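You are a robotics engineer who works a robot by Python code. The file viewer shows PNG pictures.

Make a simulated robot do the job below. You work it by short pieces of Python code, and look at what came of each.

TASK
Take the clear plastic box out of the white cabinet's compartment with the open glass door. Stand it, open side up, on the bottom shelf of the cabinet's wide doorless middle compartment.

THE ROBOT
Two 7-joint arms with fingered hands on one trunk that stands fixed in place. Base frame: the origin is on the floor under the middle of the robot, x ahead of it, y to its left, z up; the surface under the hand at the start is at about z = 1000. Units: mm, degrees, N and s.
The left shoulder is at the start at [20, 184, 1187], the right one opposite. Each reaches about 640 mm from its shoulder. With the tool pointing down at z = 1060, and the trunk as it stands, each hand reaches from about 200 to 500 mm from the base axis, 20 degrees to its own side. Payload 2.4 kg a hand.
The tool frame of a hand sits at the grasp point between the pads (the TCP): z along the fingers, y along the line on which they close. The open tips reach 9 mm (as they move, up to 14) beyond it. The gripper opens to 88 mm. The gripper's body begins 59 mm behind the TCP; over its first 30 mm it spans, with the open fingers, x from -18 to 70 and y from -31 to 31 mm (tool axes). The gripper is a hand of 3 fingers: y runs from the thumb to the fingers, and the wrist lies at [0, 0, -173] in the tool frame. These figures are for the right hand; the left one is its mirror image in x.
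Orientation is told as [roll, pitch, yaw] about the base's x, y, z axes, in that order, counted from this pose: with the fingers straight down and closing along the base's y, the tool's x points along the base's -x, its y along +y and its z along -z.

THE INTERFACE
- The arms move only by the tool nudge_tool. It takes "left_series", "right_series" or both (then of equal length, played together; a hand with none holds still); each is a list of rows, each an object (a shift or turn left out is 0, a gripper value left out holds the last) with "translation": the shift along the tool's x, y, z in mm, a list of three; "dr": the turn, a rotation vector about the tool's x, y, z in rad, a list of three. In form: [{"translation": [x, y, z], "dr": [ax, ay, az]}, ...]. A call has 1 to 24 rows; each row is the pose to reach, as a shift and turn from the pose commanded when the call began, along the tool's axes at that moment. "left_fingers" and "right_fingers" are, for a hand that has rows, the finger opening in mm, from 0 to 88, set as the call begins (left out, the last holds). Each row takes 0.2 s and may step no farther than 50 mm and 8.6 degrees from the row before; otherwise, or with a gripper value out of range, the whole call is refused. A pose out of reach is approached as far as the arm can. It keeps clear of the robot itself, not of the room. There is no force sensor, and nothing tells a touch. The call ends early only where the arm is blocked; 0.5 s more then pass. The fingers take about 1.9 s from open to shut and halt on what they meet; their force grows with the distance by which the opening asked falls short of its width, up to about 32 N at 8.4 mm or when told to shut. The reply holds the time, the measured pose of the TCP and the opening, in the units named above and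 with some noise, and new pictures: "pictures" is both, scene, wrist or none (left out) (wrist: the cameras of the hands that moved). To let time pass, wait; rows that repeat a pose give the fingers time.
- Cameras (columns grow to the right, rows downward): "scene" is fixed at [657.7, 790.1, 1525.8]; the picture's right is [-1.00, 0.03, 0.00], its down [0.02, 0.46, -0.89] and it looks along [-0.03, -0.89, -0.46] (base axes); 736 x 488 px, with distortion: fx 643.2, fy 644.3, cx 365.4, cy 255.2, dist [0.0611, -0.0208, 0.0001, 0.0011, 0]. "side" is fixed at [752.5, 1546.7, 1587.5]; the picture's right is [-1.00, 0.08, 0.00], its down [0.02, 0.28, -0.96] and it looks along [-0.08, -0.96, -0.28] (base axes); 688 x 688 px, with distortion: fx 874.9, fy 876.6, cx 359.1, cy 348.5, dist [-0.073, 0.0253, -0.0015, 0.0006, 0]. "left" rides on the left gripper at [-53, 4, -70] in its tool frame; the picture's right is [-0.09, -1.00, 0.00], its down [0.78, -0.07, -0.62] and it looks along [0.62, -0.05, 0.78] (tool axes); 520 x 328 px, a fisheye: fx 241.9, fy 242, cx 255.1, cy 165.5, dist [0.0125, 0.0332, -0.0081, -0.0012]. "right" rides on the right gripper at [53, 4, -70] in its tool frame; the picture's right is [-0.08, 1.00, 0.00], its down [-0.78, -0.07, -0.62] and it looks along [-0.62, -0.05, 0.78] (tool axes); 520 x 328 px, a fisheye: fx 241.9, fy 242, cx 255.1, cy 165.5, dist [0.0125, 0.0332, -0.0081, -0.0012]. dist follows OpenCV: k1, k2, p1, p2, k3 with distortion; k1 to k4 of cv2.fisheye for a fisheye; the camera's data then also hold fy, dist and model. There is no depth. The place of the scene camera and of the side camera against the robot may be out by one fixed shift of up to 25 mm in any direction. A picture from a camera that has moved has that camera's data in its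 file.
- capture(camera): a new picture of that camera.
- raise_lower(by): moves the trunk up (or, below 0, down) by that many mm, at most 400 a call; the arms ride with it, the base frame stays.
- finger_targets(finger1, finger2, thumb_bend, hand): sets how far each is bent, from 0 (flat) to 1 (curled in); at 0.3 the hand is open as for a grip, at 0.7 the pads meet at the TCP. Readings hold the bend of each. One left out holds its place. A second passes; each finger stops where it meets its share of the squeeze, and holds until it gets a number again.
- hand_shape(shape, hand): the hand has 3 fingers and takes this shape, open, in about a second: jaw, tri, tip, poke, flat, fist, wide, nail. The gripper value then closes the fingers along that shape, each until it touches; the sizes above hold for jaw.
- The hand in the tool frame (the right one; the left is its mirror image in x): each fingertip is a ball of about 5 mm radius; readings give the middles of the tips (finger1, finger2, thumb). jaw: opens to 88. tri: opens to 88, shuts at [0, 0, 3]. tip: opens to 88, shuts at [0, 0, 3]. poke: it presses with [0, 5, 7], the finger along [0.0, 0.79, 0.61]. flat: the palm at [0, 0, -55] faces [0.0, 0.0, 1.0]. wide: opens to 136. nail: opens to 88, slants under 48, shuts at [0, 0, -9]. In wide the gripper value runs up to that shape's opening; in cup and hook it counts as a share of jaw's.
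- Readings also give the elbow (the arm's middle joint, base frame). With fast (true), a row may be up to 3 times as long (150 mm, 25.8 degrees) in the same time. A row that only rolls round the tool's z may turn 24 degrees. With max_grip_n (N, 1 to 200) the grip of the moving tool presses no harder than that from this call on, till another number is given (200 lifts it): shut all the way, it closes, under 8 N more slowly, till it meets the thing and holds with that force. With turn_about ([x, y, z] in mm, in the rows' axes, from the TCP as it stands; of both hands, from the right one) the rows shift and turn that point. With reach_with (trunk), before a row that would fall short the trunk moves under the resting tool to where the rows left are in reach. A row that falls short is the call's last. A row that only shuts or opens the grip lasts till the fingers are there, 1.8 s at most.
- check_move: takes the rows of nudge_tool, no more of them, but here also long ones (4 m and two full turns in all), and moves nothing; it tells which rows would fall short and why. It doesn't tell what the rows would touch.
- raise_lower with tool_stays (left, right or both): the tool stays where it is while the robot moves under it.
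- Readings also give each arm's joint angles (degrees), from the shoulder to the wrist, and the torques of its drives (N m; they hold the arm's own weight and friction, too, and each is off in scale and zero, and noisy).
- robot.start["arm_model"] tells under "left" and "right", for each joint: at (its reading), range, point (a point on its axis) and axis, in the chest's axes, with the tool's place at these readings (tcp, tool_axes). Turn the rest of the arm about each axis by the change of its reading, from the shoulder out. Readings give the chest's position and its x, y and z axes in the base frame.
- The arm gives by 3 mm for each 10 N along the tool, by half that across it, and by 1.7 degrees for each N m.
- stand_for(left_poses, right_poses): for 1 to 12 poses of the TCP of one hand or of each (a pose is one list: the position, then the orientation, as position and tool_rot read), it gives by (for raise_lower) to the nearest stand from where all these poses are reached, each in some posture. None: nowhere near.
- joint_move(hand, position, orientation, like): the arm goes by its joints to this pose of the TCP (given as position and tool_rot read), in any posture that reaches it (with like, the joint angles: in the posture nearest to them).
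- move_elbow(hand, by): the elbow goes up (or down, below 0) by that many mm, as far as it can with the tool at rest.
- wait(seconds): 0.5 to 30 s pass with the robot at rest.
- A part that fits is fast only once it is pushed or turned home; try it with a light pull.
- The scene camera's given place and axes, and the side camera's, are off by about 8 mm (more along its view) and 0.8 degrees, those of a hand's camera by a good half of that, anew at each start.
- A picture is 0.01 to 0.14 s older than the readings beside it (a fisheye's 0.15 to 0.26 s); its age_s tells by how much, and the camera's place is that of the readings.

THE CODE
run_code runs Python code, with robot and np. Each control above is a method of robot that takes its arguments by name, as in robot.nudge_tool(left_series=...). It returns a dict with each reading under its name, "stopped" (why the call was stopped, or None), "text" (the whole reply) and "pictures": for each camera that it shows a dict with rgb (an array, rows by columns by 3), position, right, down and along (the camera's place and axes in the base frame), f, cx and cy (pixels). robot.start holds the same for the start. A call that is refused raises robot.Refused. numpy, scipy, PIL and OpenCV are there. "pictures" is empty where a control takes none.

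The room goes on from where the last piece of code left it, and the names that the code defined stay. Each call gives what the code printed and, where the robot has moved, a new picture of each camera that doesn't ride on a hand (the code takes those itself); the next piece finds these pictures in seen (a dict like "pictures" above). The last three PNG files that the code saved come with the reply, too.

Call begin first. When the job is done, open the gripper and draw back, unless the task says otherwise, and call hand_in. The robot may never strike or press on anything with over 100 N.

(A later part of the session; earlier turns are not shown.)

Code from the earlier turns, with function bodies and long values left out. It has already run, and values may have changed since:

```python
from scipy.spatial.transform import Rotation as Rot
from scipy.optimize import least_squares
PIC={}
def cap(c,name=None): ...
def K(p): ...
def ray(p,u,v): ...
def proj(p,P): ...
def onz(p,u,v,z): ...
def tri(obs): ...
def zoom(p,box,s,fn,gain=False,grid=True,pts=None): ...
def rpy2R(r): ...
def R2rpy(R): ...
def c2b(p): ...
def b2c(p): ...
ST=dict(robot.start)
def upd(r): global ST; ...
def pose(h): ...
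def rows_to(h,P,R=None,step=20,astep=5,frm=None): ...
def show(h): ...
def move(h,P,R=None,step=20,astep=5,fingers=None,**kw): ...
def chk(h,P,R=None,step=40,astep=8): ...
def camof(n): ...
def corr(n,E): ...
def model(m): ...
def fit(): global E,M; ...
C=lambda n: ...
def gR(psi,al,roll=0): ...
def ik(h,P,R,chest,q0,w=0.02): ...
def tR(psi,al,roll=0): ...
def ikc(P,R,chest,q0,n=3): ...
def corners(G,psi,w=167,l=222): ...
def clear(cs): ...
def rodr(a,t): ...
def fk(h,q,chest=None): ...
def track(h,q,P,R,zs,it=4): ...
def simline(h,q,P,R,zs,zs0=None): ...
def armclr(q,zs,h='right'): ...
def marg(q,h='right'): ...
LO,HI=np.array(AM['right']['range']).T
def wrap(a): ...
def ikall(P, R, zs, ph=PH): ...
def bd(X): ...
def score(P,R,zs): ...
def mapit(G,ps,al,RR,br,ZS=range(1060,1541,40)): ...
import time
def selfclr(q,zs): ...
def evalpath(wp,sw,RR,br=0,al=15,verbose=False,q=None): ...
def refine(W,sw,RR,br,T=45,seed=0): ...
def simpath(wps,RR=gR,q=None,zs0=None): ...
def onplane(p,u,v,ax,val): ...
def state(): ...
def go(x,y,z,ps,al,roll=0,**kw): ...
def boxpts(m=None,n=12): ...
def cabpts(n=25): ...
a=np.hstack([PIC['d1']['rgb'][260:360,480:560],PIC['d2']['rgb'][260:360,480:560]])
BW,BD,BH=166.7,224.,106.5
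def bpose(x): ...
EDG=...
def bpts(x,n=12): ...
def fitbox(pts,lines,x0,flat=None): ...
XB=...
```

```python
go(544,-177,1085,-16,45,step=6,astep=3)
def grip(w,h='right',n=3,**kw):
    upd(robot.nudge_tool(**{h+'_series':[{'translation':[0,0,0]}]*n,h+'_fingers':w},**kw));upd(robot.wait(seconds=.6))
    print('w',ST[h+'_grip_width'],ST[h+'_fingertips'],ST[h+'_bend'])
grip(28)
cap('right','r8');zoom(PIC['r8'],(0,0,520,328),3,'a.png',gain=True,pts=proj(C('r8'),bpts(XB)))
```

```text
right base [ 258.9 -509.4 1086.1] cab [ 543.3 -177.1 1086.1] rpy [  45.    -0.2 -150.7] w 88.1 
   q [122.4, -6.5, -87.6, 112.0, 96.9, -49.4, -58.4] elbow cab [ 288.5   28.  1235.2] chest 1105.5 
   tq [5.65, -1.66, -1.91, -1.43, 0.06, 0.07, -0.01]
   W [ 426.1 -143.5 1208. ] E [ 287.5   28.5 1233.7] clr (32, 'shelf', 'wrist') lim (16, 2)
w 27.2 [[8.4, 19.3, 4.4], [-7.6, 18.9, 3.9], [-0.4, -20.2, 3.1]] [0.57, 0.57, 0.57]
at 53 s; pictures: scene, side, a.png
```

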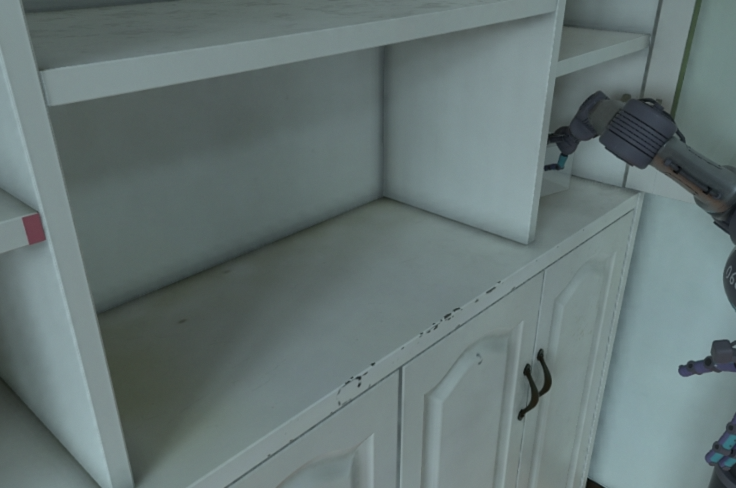

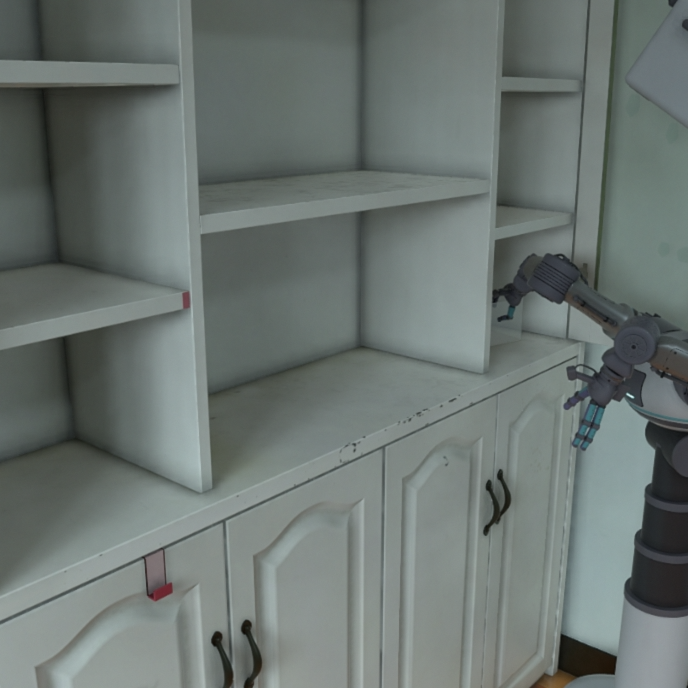

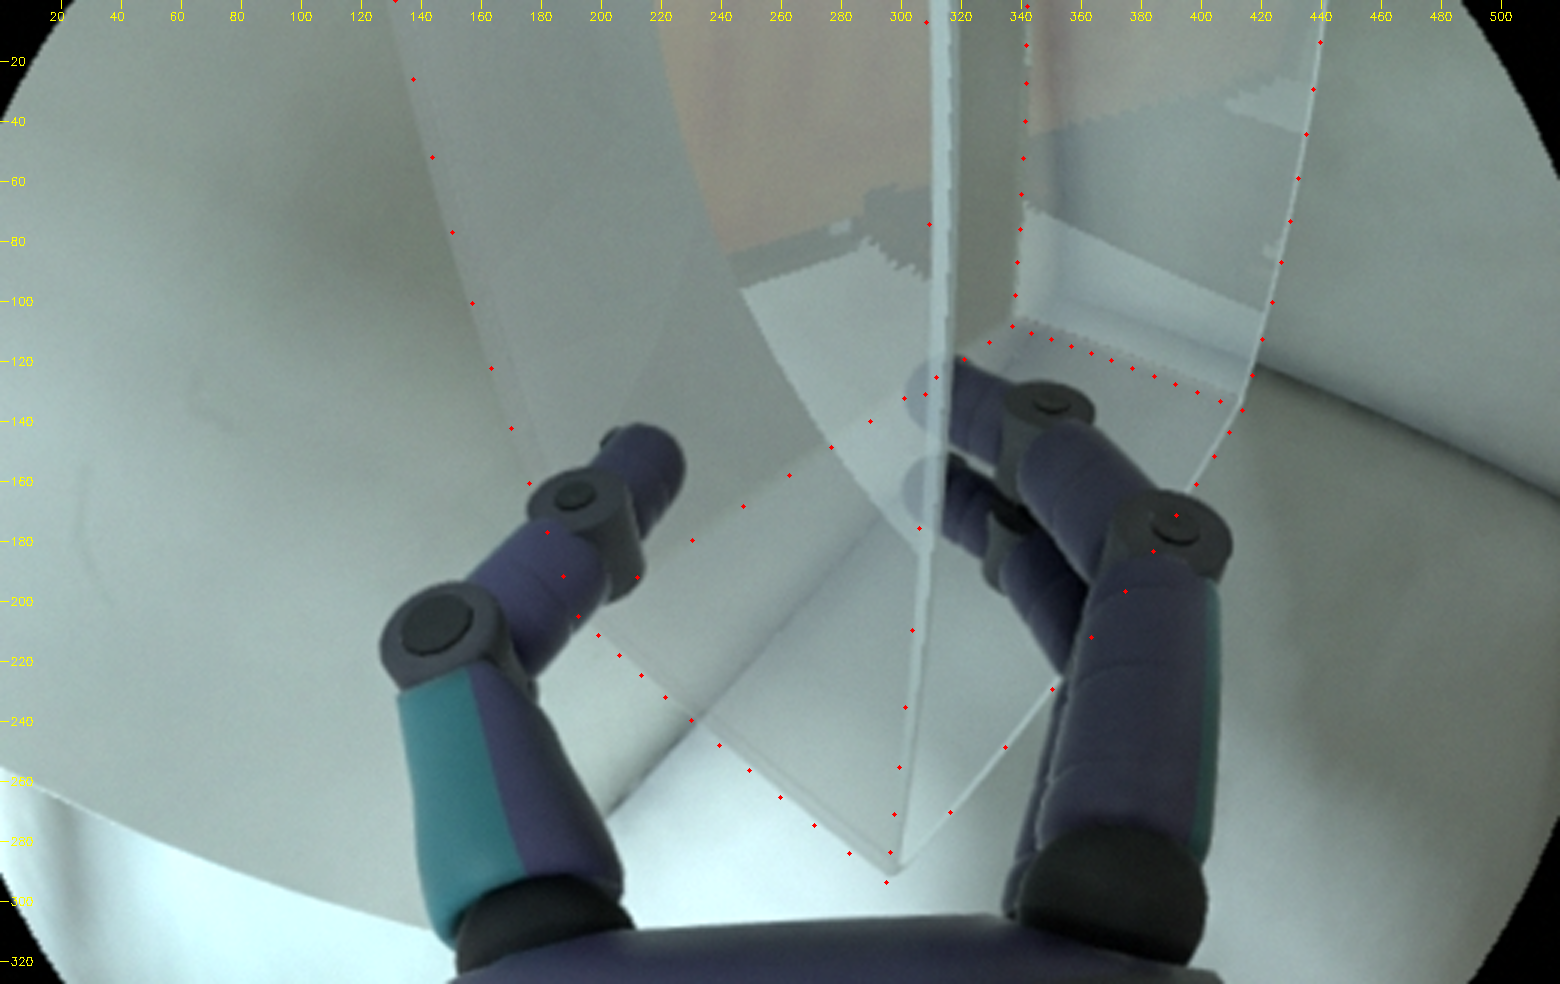

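```python
go(490,-162,1083,-16,40,step=5,astep=2)
upd(robot.wait(seconds=.5));cap('right','r9');XE=XB.copy();XE[:2]+=[-43,12]
zoom(PIC['r9'],(0,0,520,328),3,'a.png',gain=True,pts=proj(C('r9'),bpts(XE)));print(ST['right_fingertips'])
```

```text
right base [ 232.6 -460.9 1084.2] cab [ 490.4 -161.4 1084.2] rpy [  40.3    0.3 -150.9] w 28.2 
   q [125.3, -15.4, -89.6, 124.2, 91.0, -53.4, -59.0] elbow cab [ 256.5   45.6 1243.6] chest 1105.3 
   tq [4.68, -1.0, -0.27, -0.33, -0.44, -0.38, -0.02]
   W [ 381.9 -132.  1214.7] E [ 254.3   47.9 1242.6] clr (38, 'shelf', 'wrist') lim (8, 2)
[[8.2, 18.9, 3.9], [-7.6, 19.0, 2.5], [-0.4, -20.2, 3.1]]
at 57 s; pictures: scene, side, a.png
```

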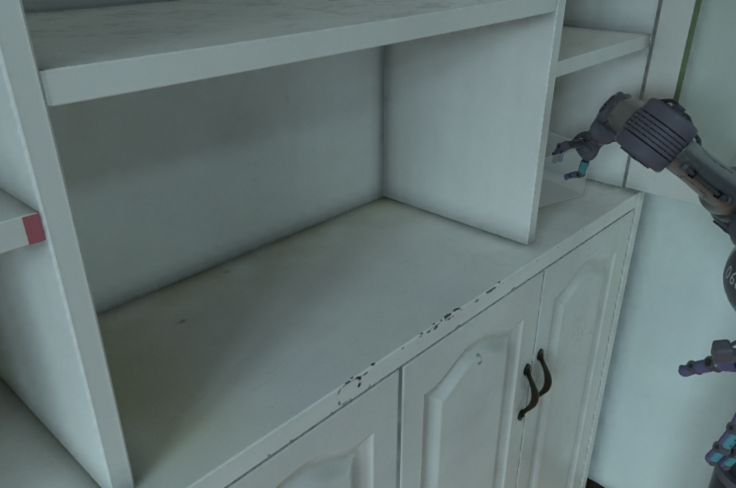

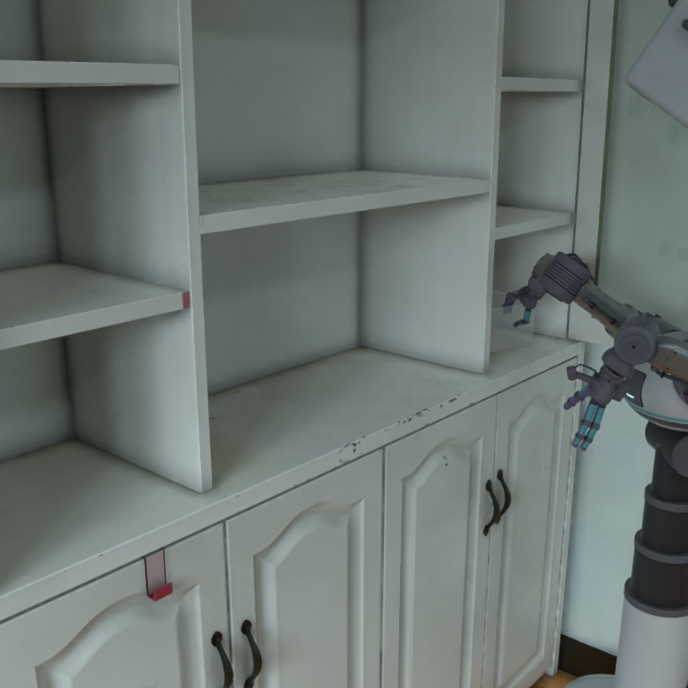

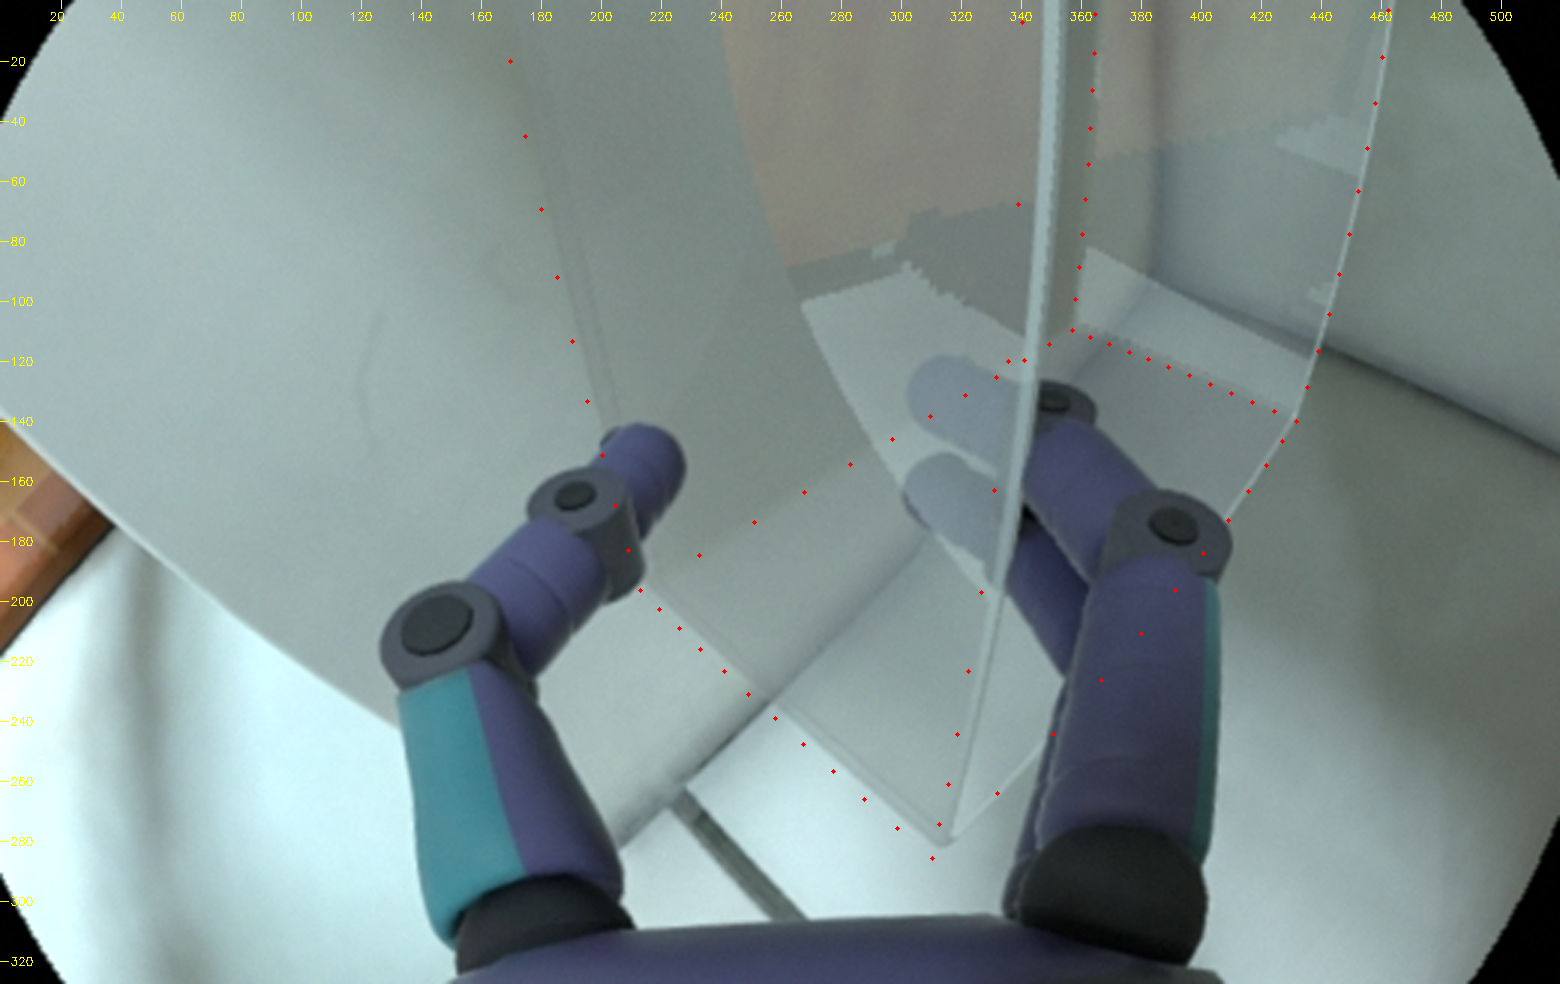

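```python
go(440,-148,1085,-16,28,step=6,astep=2)
go(376,-132,1086,-16,10,step=6,astep=2)
upd(robot.wait(seconds=.5));cap('right','r10');XE=XB.copy();XE[:2]=[388,-134]
zoom(PIC['r10'],(0,0,520,328),3,'a.png',gain=True,pts=proj(C('r10'),bpts(XE)));print(ST['right_fingertips'])
```

```text
right base [ 206.4 -417.6 1084.4] cab [ 441.2 -149.3 1084.4] rpy [  27.5    0.  -150.9] w 27.5 
   q [128.5, -19.8, -92.8, 126.2, 72.3, -62.5, -50.1] elbow cab [ 233.1   53.7 1253.7] chest 1105.3 
   tq [5.71, -1.54, -1.51, -1.48, -0.16, -0.15, -0.02]
   W [ 363.3 -127.2 1236.3] E [ 233.2   52.4 1252.1] clr (37, 'shelf', 'wrist') lim (3, 2)
right base [ 174.3 -355.8 1086.6] cab [ 374.8 -128.3 1086.6] rpy [  10.4    0.3 -151.3] w 27.5 
   q [126.1, -23.6, -100.6, 127.5, 56.3, -81.4, -46.0] elbow cab [ 225.7   61.7 1248.8] chest 1105.9 
   tq [5.77, 0.02, -1.16, -1.32, -0.01, 0.02, -0.07]
   W [ 345.  -121.3 1256.6] E [ 222.3   63.8 1245.2] clr (43, 'shelf', 'wrist') lim (-1, 2)
[[8.1, 20.0, 3.3], [-8.5, 19.3, 3.4], [-0.4, -20.2, 3.1]]
at 62 s; pictures: scene, side, a.png
```

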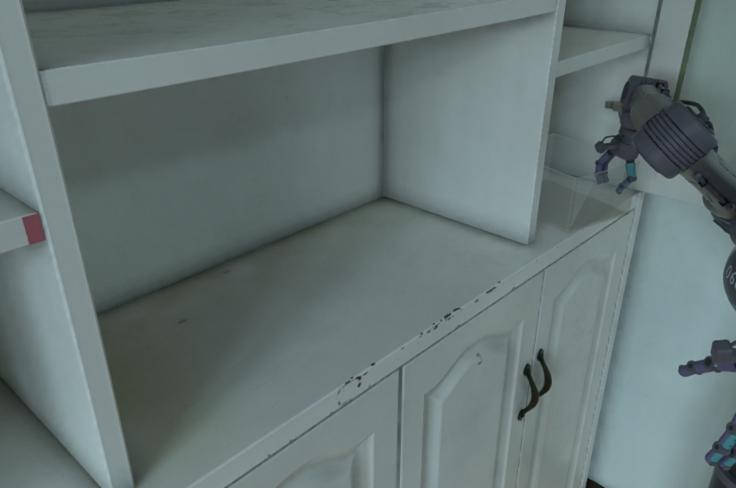

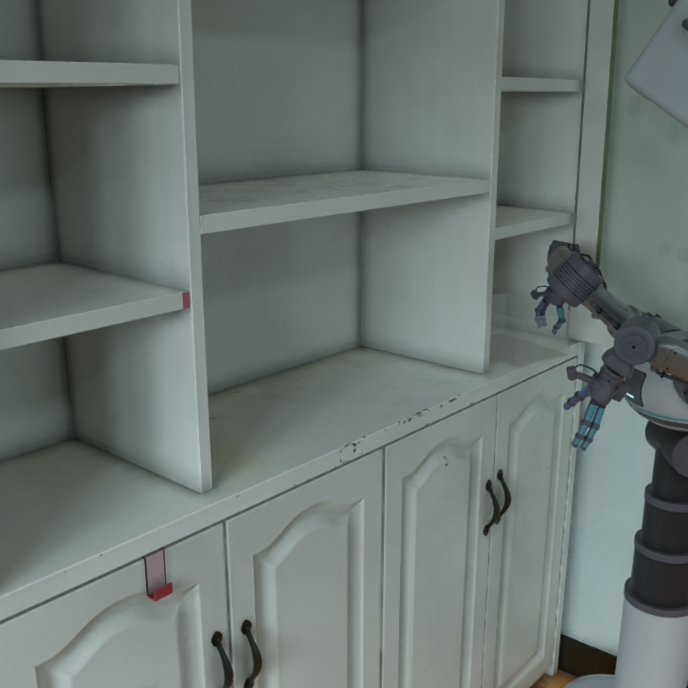

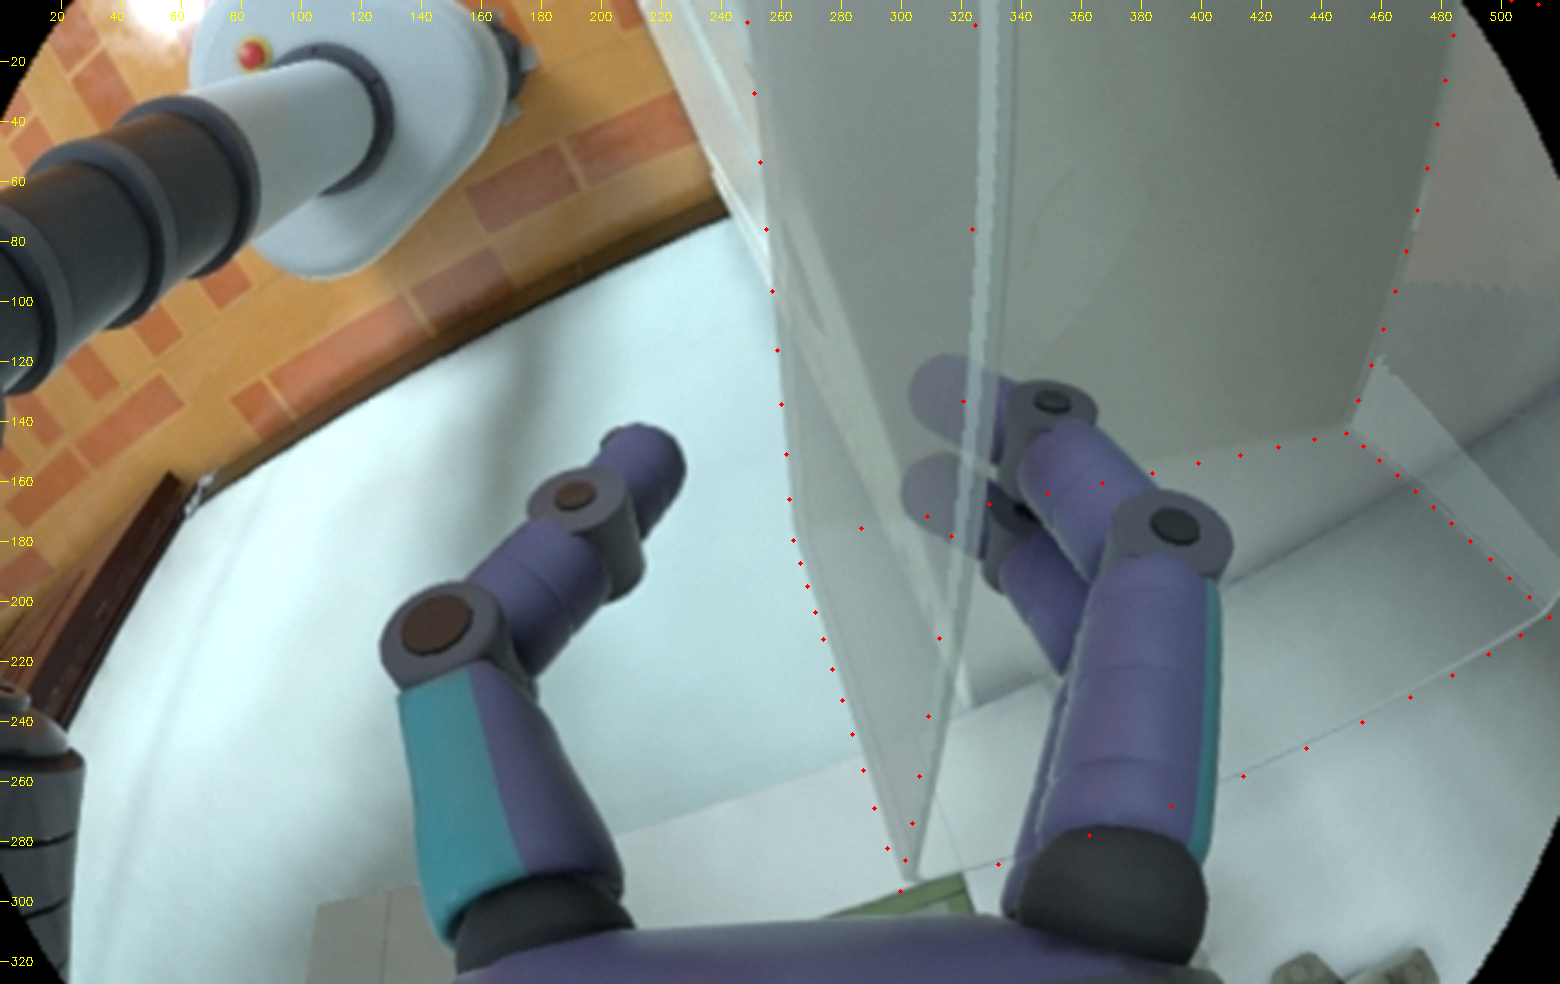

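```python
XB=fitbox([('bFR','r10',266,179),('tFR','r10',302,293),('tBR','r10',516,204),('bBR','r10',449,142)],
 [(('tFR','tFL'),'r10',326.5,0),(('tFR','tFL'),'r10',324,100),(('bFR','bFL'),'r10',250,0),(('bFR','bFL'),'r10',258,100)],np.array([388,-134,1003,-16,0,0.]),flat=1003)
go(382,-134,1088,-16,10,step=5,fingers=44)
go(372,-132,1150,-16,6,step=10)
q=simpath([(350,-60,1170,-10,0,1106),(300,90,1170,-10,0,1106),(300,90,1170,-10,0,1300),(300,90,1170,-10,0,1470)])
```

```text
box [ 388.9 -135.3 1002.1  -15.4   -0.2   -0.1] res [ 0.  -0.6 -0.5  1.1 -0.5 -0.2  0.1 -0.5  0.1 -0.5  0.8 -1.  -0.9 -0.6
 -0.4] sd [0.4 1.1 0.5 0.2 0.1 0.3]
right base [ 174.6 -365.6 1088.6] cab [ 382.  -135.1 1088.6] rpy [  10.2   -0.3 -150.8] w 43.3 
   q [126.4, -21.5, -100.0, 125.4, 56.1, -81.0, -46.3] elbow cab [ 227.1   56.3 1247.4] chest 1105.9 
   tq [5.71, -0.13, -1.15, -1.52, 0.05, 0.07, -0.06]
   W [ 352.8 -125.8 1257.7] E [ 229.3   58.8 1247.4] clr (36, 'shelf', 'wrist') lim (2, 2)
right base [ 169.9 -357.7 1149.9] cab [ 373.1 -132.8 1149.9] rpy [   5.8    0.  -151. ] w 43.5 
   q [132.6, -19.5, -105.1, 111.4, 44.9, -94.1, -40.1] elbow cab [ 223.    42.  1270.9] chest 1105.1 
   tq [5.04, -0.46, -1.12, -1.8, -0.02, 0.02, -0.02]
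   W [ 356.5 -128.3 1321. ] E [ 223.1   41.8 1268.6] clr (25, 'shelf', 'wrist') lim (4, 2)
(350, -60, 1170, -10, 0, 1106) [ 121.4  -23.  -115.4  104.3   48.6 -115.   -42.6] err 16 E [ 227.8   68.6 1235.4] W [ 361.3  -73.2 1342.7] (25, 'shelf', 'wrist') (0, 2)
(300, 90, 1170, -10, 0, 1106) [  29.7  147.   147.   129.9  164.    59.9 -137.8] err 570 E [ 190.8 -271.1 1284.6] W [ 355.1 -133.4 1225.5] (-48, 'door', 'elb') (0, 2)
(300, 90, 1170, -10, 0, 1300) [   4.9  147.   147.   144.   144.8   25.5 -128. ] err 167 E [ 248.6 -213.2 1494.2] W [ 334.8  -98.8 1324.1] (9, 'door', 'elb') (0, 2)
(300, 90, 1170, -10, 0, 1470) [ -26.6  147.   147.   144.   164.    -3.8 -153.5] err 190 E [ 319.8 -142.  1632.8] W [ 328.2 -105.4 1413.6] (49, 'shelf', 'wrist') (0, 2)
at 65 s; pictures: scene, side
```

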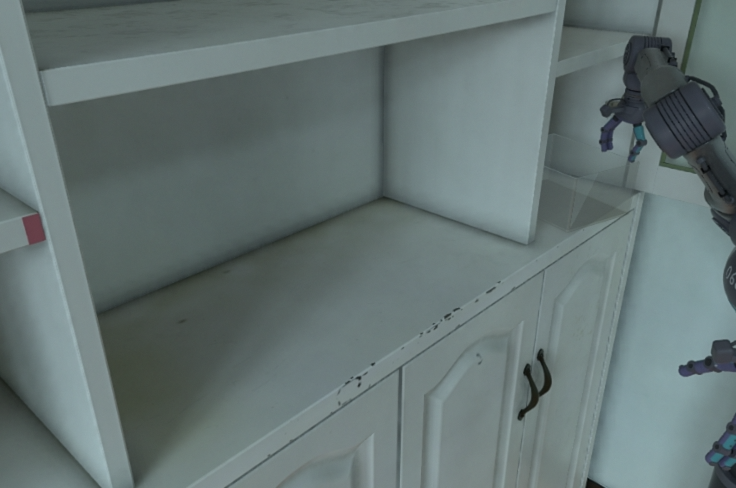

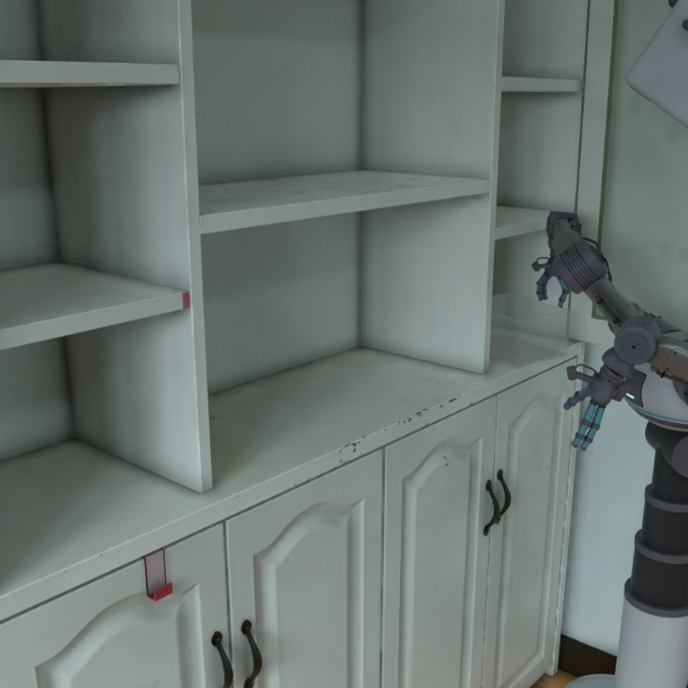

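```python
def qat(x,y,z,ps,al,zs,sw,br): return ikall(c2b([x,y,z]),gR(ps,al),zs,np.array([sw*1.]))[0][br,0]
def jpath(qs,zs):
    for a,b in zip(qs[:-1],qs[1:]):
        o=[]
        for t in np.linspace(0,1,11):
            q=a+(b-a)*t;p,R,pts,_=fk('right',q,zs);o.append((armclr(q,zs),b2c(p),b2c(pts[5]),b2c(pts[3]),selfclr(q,zs)))
        print(b,'minclr',min(x[0] for x in o),'self',round(min(x[4] for x in o)),'tcp maxX',round(max(x[1][0] for x in o)),'end tcp',o[-1][1],'W',o[-1][2],'E',o[-1][3],marg(b))
Z=1470;dz=Z-1105
QS=[np.array(ST['right_joint angles']),qat(365,-130,1140+dz,-16,6,Z,-50,0),qat(345,-20,1040+dz,-16,0,Z,-10,0),qat(310,70,930+dz,-16,0,Z,5,0),qat(300,90,1220,-16,5,Z,5,0),qat(300,90,1180,-16,15,Z,30,1),qat(300,90,1160,-40,15,Z,60,1)]
jpath(QS,Z)
```

```text
[148.3 -23.5 -87.9 115.5  35.4 -82.1 -28.7] minclr (38, 'shelf2', 'cam') self 83 tcp maxX 373 end tcp [ 365.  -130.1 1505. ] W [ 347.5 -125.  1677.1] E [ 179.5   20.1 1665.2] (-1, 2)
[173.3  -6.8 -24.4 128.5  12.  -48.7  29.3] minclr (15, 'shelf2', 'wrist') self 83 tcp maxX 366 end tcp [ 345.   -20.1 1405. ] W [ 345.   -20.  1578.1] E [ 168.3  -67.3 1704.6] (-3, 1)
[149.4   2.7   5.4 128.  -13.4 -22.3  76.7] minclr (47, 'div', 'wrist') self 83 tcp maxX 346 end tcp [ 310.1   69.9 1295. ] W [ 310.    70.  1468.1] E [ 252.2  -20.5 1662.8] (16, 4)
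[131.   -4.2  10.  123.3 -57.7 -11.3 127.7] minclr (69, 'div', 'wrist') self 134 tcp maxX 316 end tcp [ 300.1   89.9 1220. ] W [ 285.5   94.2 1392.4] E [ 267.9   38.3 1606.9] (19, 2)
[114.1   8.7  25.4 120.2  76.2  41.3 -12.2] minclr (52, 'div', 'elb') self 122 tcp maxX 304 end tcp [ 300.   90. 1180.] W [ 256.9  102.4 1347.2] E [ 322.4   26.7 1545.7] (24, 4)
[ 94.2  26.2  47.9 112.1  75.   66.5  -5.1] minclr (36, 'div', 'elb') self 122 tcp maxX 300 end tcp [ 299.9   90.  1160. ] W [ 265.6  118.9 1327.2] E [ 365.   -20.4 1469.2] (32, 4)
at 65 s; pictures: none, as the robot has not moved
```

```python
def jgo(qt,step=22):
    q0=np.array(ST['right_joint angles']);n=int(np.ceil(np.abs(qt-q0).max()/step))
    for i in range(1,n+1):
        q=np.clip(q0+(qt-q0)*i/n,LO+1,HI-1);p,R,_,_=fk('right',q)
        r=upd(robot.joint_move(hand='right',position=p.tolist(),orientation=R2rpy(R).tolist(),like=q.tolist()))
        dv=np.abs(np.array(ST['right_joint angles'])-q).max()
        if r['stopped'] or dv>20:print('deviation',dv,q);show('right');state();raise RuntimeError('stop')
    show('right');state()
QS=[np.array(ST['right_joint angles']),qat(355,-125,1145+dz,-16,6,Z,-42,0),qat(335,-20,1040+dz,-16,0,Z,-22,0),qat(310,70,930+dz,-16,3,Z,0,0),qat(320,85,1220,-16,22,Z,12,1),qat(300,90,1180,-16,15,Z,30,1),qat(280,100,1160,-45,15,Z,58,1)]
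jpath(QS,Z)
jgo(QS[1])
upd(robot.raise_lower(by=180));state()
jgo(QS[2])
```

```text
[157.2 -25.3 -79.8 116.5  29.1 -79.4 -21.5] minclr (38, 'shelf2', 'cam') self 56 tcp maxX 373 end tcp [ 355.  -125.1 1510. ] W [ 337.5 -120.  1682.1] E [ 153.6    4.8 1677.9] (-2, 2)
[170.4 -17.1 -29.9 130.9  25.1 -51.9  16.4] minclr (35, 'shelf2', 'wrist') self 52 tcp maxX 360 end tcp [ 335.   -20.1 1405. ] W [ 335.   -20.  1578.1] E [ 146.6  -32.3 1695.7] (0, 1)
[150.2  -2.6   4.6 129.1  -8.1 -20.   73.9] minclr (57, 'div', 'wrist') self 52 tcp maxX 338 end tcp [ 310.1   69.9 1295. ] W [ 301.3   72.5 1467.9] E [ 235.    -7.2 1664.5] (15, 4)
[127.3  -3.8  17.1 124.   85.7  32.5 -13. ] minclr (79, 'div', 'wrist') self 114 tcp maxX 324 end tcp [ 320.    84.9 1220. ] W [ 257.6  102.9 1380.5] E [ 272.2   45.  1594.7] (19, 2)
[114.1   8.7  25.4 120.2  76.2  41.3 -12.2] minclr (52, 'div', 'elb') self 114 tcp maxX 320 end tcp [ 300.   90. 1180.] W [ 256.9  102.4 1347.2] E [ 322.4   26.7 1545.7] (24, 4)
[ 95.2  20.2  46.9 110.8  79.3  64.8   2.5] minclr (35, 'div', 'elb') self 122 tcp maxX 300 end tcp [ 279.9  100.  1160. ] W [ 248.2  131.7 1327.2] E [ 353.8    1.8 1473.6] (33, 4)
right base [ 159.1 -345.  1139.3] cab [ 356.5 -131.5 1139.3] rpy [   3.3    1.4 -152.5] w 43.5 
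   q [159.1, -21.7, -78.0, 116.2, 27.6, -78.9, -19.7] elbow cab [ 162.5   -8.2 1322. ] chest 1107.5 
   tq [3.04, -0.35, -0.56, -2.19, -0.08, 0.05, -0.03]
   W [ 345.2 -132.1 1313.3] E [ 160.6   -8.6 1322.2] clr (41, 'shelf', 'wrist') lim (1, 2)
   W [ 345.  -132.2 1492.6] E [ 159.8   -9.3 1500.4] clr (85, 'shelf', 'hand') lim (1, 2)
right base [ 222.1 -250.7 1215.2] cab [ 334.3  -20.2 1215.2] rpy [  -0.5   -1.2 -150.9] w 43.5 
   q [169.0, -16.7, -29.5, 131.4, 25.0, -50.9, 16.5] elbow cab [ 151.2  -26.2 1513.7] chest 1287.9 
   tq [3.33, 0.0, -0.58, -2.02, -0.04, -0.09, -0.06]
   W [ 336.   -18.3 1388.5] E [ 151.6  -29.2 1512.3] clr (62, 'div', 'wrist') lim (1, 1)
at 72 s; pictures: scene, side
```

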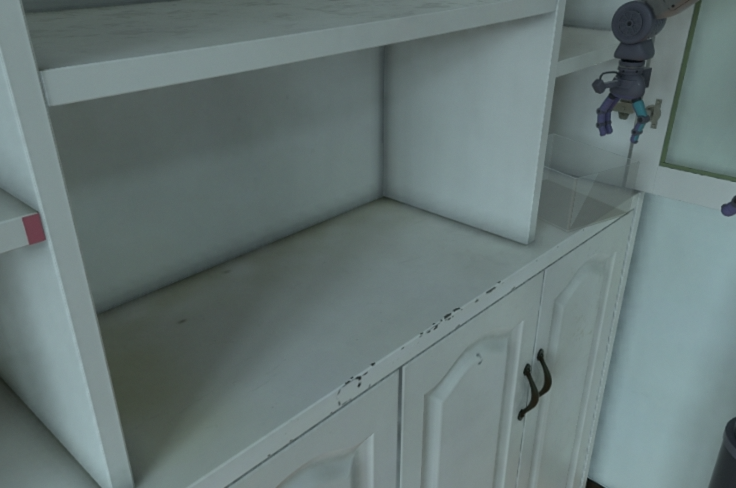

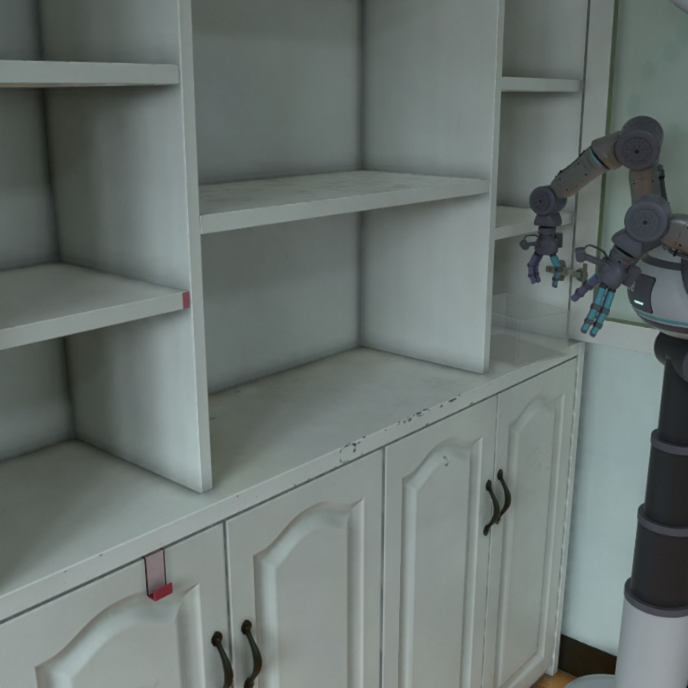

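```python
upd(robot.raise_lower(by=182));state()
jgo(QS[3]);jgo(QS[4],step=30);jgo(QS[5]);jgo(QS[6])
```

```text
W [ 336.2  -18.2 1569.5] E [ 151.6  -30.8 1692.8] clr (62, 'div', 'wrist') lim (1, 1)
right base [ 269.  -168.7 1291.3] cab [ 309.5   70.9 1291.3] rpy [   3.1   -0.1 -150.8] w 43.5 
   q [150.0, -3.0, 4.6, 129.0, -7.7, -19.8, 73.5] elbow cab [ 234.5   -3.4 1662.7] chest 1467.8 
   tq [6.21, 0.71, 0.24, -0.94, -0.09, 0.04, -0.06]
   W [ 300.7   73.3 1464.8] E [ 234.2   -5.6 1661.7] clr (79, 'div', 'wrist') lim (15, 4)
right base [ 286.5 -165.4 1218.2] cab [ 319.5   85.6 1218.2] rpy [  21.9   -0.1 -150.8] w 43.5 
   q [127.2, -3.5, 17.2, 124.1, 85.6, 32.6, -13.2] elbow cab [ 274.4   45.  1593.4] chest 1469.1 
   tq [6.33, -0.2, 1.07, -0.6, -0.16, 0.03, -0.01]
   W [ 257.8  102.5 1379.4] E [ 273.3   44.4 1593.5] clr (96, 'div', 'elb') lim (20, 2)
right base [ 276.2 -147.6 1179.4] cab [ 299.7   90.9 1179.4] rpy [  14.9   -0.1 -151. ] w 43.5 
   q [114.4, 8.5, 25.2, 120.3, 76.6, 40.9, -12.4] elbow cab [ 321.8   29.8 1543.9] chest 1468.8 
   tq [7.67, 0.15, 1.63, -0.05, -0.13, 0.08, -0.02]
   W [ 257.4  102.4 1346.9] E [ 321.7   26.8 1545.9] clr (52, 'div', 'elb') lim (24, 4)
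right base [ 269.2 -125.8 1160.5] cab [ 279.3  101.4 1160.5] rpy [  15.1   -0.1 -180. ] w 43.5 
   q [97.3, 19.3, 45.5, 111.6, 80.9, 63.4, 2.7] elbow cab [ 354.2    1.5 1477.2] chest 1465.9 
   tq [7.95, 0.04, 2.14, -0.08, -0.12, -0.01, -0.05]
   W [ 247.7  131.6 1327.6] E [ 352.     4.6 1477.4] clr (35, 'div', 'elb') lim (32, 4)
at 85 s; pictures: scene, side
```

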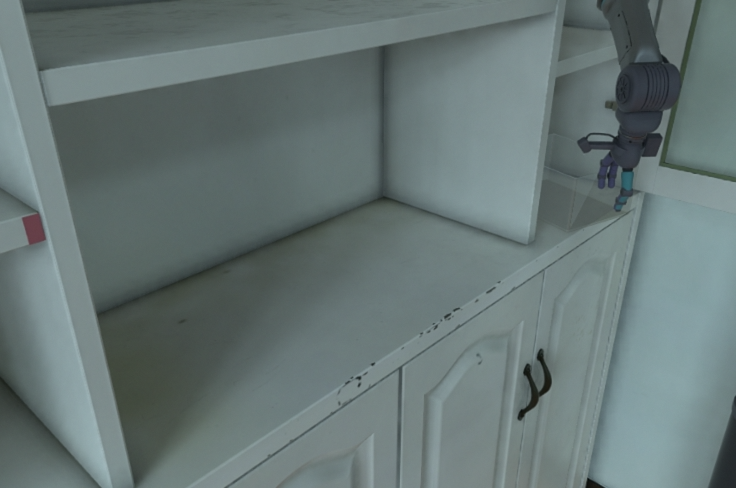

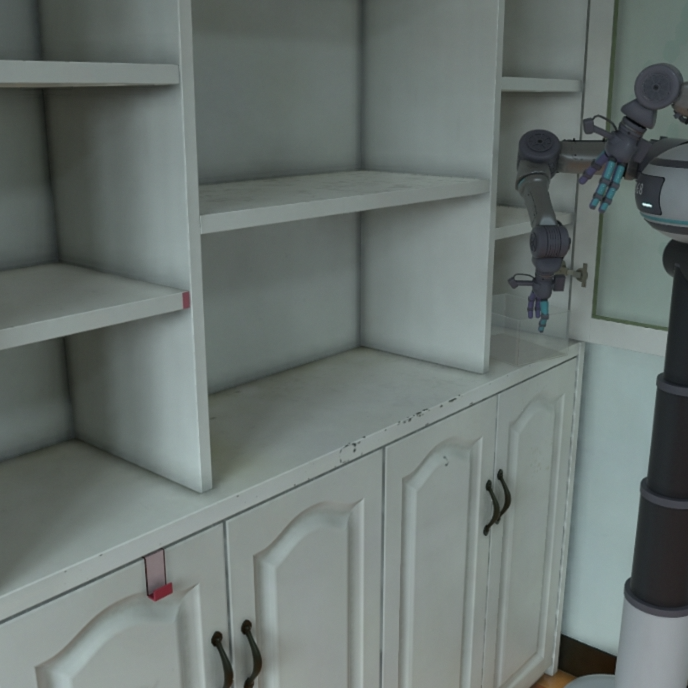

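```python
def refine2(W,sw,T=50,seed=1):
    rg=np.random.default_rng(seed);best=evalpath(W,sw,gR,1);t=time.time();n=0
    while time.time()-t<T:
        V=W.copy();s=sw;k=rg.random()
        if k<.12:s=sw+rg.normal()*6
        elif k<.22:V[:,3]+=rg.normal()*15
        else:
            i=rg.integers(1,len(V)-1);V[i,:3]+=rg.normal(size=3)*[10,12,5]*(rg.random(3)<.7)
        V[:,3]=np.clip(V[:,3],1400,1500);V[-1,3]=V[-2,3]=1430
        v=evalpath(V,s,gR,1);n+=1
        if v>best:best,W,sw=v,V,s
    print('best',round(best,1),'sw',round(sw),'n',n);evalpath(W,sw,gR,1,verbose=True);return W,sw
WC=np.array([(389,-135,-15.4,1480),(345,-95,-28,1480),(290,-5,-45,1480),(235,110,-70,1480),(195,200,-55,1480),(205,225,-15,1480),(300,215,3,1430),(475,190,3,1430)],float)
WC,swC=refine2(WC,38)
q=simpath([(270,60,1150,-40,15,1468),(310,-30,1140,-30,15,1468),(375,-131,1135,-15.4,10,1468),(389,-135,1064,-15.4,15,1468)])
```

```text
best 23.3 sw 13 n 293
[ 317.9 -120.9  -19.  1500. ] [ 75.6  54.9  20.3 117.1  12.7  51.2  -3.4] elb [ 374.  -155.8 1440.3] (np.float64(38.38539704282218), (48, 'shelf', 'fore'), (35, 4), (84, 69), 237, 0)
[ 286.1  -21.1  -50.3 1500. ] [ 71.   37.6  40.9 110.3  46.1  59.9  13.5] elb [ 367.   -80.7 1416.3] (np.float64(47.991088468031705), (60, 'shelf', 'fore'), (27, 4), (83, 72), 190, 0)
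[ 190.4  125.2  -91.9 1500. ] [60.7  8.5 64.1 80.5 72.8 69.9 39.1] elb [ 296.7   19.2 1372.6] (np.float64(40.79051911981251), (51, 'div', 'elb'), (39, 4), (76, 128), 162, 0)
[ 184.8  166.2  -49.1 1500. ] [62.8 -4.1 58.2 70.8 70.6 70.5  2.8] elb [ 261.    56.  1379.6] (np.float64(56.99972400276592), (126, 'div', 'elb'), (19, 2), (45, 287), 109, 0)
[ 179.9  144.4    9.4 1500. ] [ 70.3  -3.4  43.5  91.7  53.3  62.1 -25.2] elb [ 275.3   60.1 1402.2] (np.float64(53.29974900169762), (110, 'div', 'elb'), (20, 2), (41, 395), 115, 0)
[ 362.1  264.     7.  1430. ] [ 75.3  -3.1  56.6  38.5  89.4  56.9 -91.4] elb [ 279.6   68.2 1356. ] (np.float64(59.80362258545628), (104, 'div', 'elb'), (20, 2), (141, 524), 118, 0)
[ 475.  190.    3. 1430.] [  74.3   12.3   59.6   33.4   94.2   52.9 -109.2] elb [ 324.5   23.2 1353.1] (np.float64(25.55377399147901), (32, 'div', 'fore'), (31, 4), (60, 450), 156, 0)
(270, 60, 1150, -40, 15, 1468) [ 96.6  22.4  40.2 121.6  69.7  62.1   8.8] err 0 E [ 359.2   -8.3 1474.5] W [ 235.7   88.9 1317.2] (35, 'div', 'elb') (22, 4)
(310, -30, 1140, -30, 15, 1468) [101.5  40.7  21.6 133.   45.9  57.7   1.6] err 0 E [ 382.8  -87.9 1481.8] W [ 271.2   -7.5 1307.2] (36, 'div', 'elb') (11, 4)
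(375, -131, 1135, -15.4, 10, 1468) [125.7  57.9 -16.7 125.   29.1  29.9 -26.2] err 0 E [ 370.1 -182.8 1518.3] W [ 346.  -122.9 1305.5] (39, 'shelf', 'wrist') (11, 4)
(389, -135, 1064, -15.4, 15, 1468) [ 90.7  61.9  11.8 108.7  20.3  35.4 -21.5] err 0 E [ 374.9 -180.6 1444. ] W [ 345.8 -123.  1231.2] (34, 'shelf', 'fore') (22, 4)
at 85 s; pictures: none, as the robot has not moved
```

```python
go(265,60,1145,-40,15,step=15)
go(305,-30,1135,-30,15,step=15)
```

```text
right base [ 229.7 -147.  1146. ] cab [ 266.4   58.5 1146. ] rpy [  15.    -0.1 -175.1] w 43.5 
   q [96.0, 21.8, 39.9, 121.8, 69.1, 62.0, 10.0] elbow cab [ 360.3   -5.7 1472.1] chest 1465.9 
   tq [6.6, -1.07, 2.28, 0.11, -0.01, 0.08, -0.03]
   W [ 232.3   87.3 1312.2] E [ 358.1   -6.  1470. ] clr (36, 'div', 'elb') lim (22, 4)
right base [ 193.6 -234.6 1132.4] cab [ 302.8  -29.  1132.4] rpy [  14.7    0.1 -165. ] w 43.5 
   q [98.0, 40.0, 22.9, 132.4, 43.7, 58.8, 3.8] elbow cab [ 380.8  -81.1 1472.2] chest 1470.7 
   tq [6.04, -1.55, 1.63, 0.93, 0.01, 0.11, -0.03]
   W [ 264.3   -8.7 1301.1] E [ 382.7  -84.2 1473.4] clr (55, 'div', 'elb') lim (12, 4)
at 88 s; pictures: scene, side
```

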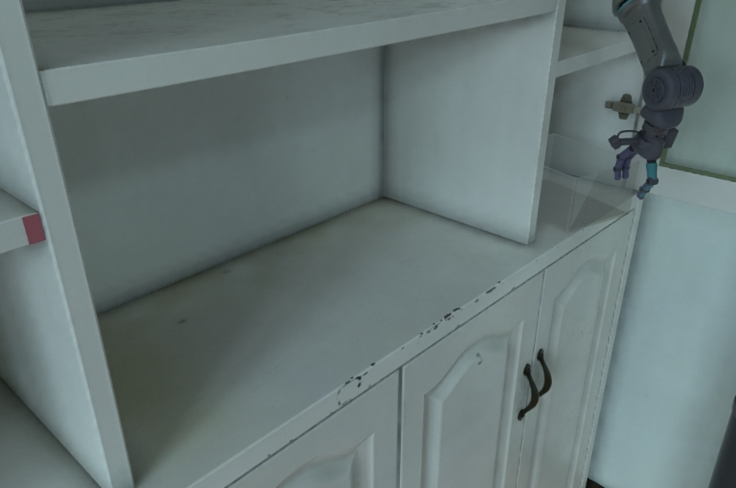

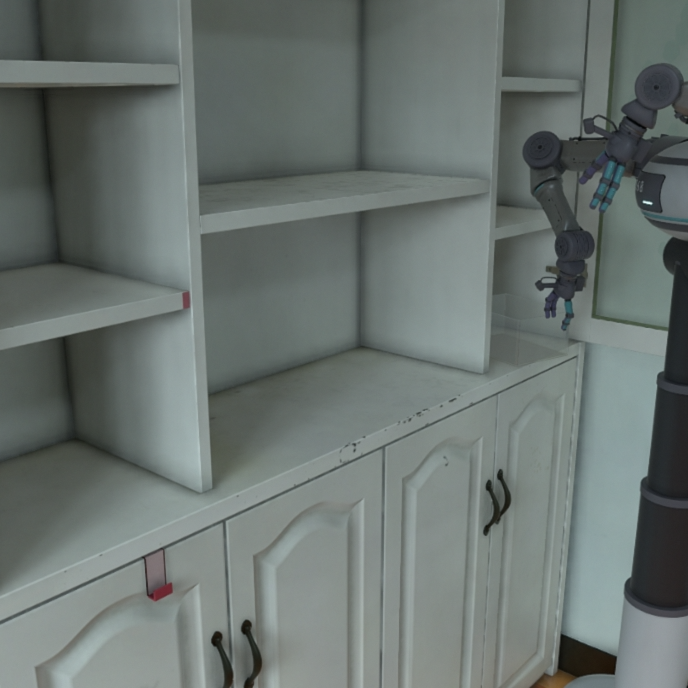

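```python
upd(robot.raise_lower(by=25,tool_stays='right'));show('right');state()
go(383,-134,1128,-15.4,15,step=12)
upd(robot.wait(seconds=.5));cap('right','r11');cap('scene','s4');cap('side','d4')
zoom(PIC['r11'],(0,0,520,328),3,'a.png',gain=True,pts=proj(C('r11'),bpts(XB)))
zoom(PIC['s4'],(520,60,680,260),5,'b.png',gain=True,pts=proj(C('s4'),list(bpose(XB).values())))
```

```text
right base [ 193.4 -235.6 1132.8] cab [ 303.3  -29.8 1132.8] rpy [  14.7    0.1 -165. ] w 43.5 
   q [92.8, 38.2, 23.7, 127.7, 41.4, 57.3, 5.3] elbow cab [ 380.4  -74.6 1477.6] chest 1491.6 
   tq [6.16, 0.12, 1.31, 1.07, 0.0, 0.13, -0.06]
   W [ 264.7   -8.2 1300.9] E [ 381.2  -76.8 1477.4] clr (50, 'div', 'elb') lim (16, 4)
right base [ 176.6 -365.1 1129. ] cab [ 383.  -133.3 1129. ] rpy [  15.5    0.  -150.4] w 43.5 
   q [109.6, 57.2, -6.4, 120.2, 18.0, 36.6, -13.9] elbow cab [ 379.4 -168.9 1508.8] chest 1491.5 
   tq [4.19, -3.22, 0.77, 0.0, -0.01, -0.01, -0.05]
   W [ 338.  -121.5 1296.4] E [ 378.4 -168.7 1509.8] clr (47, 'shelf2', 'elb') lim (24, 4)
at 92 s; pictures: scene, side, a.png, b.png
```

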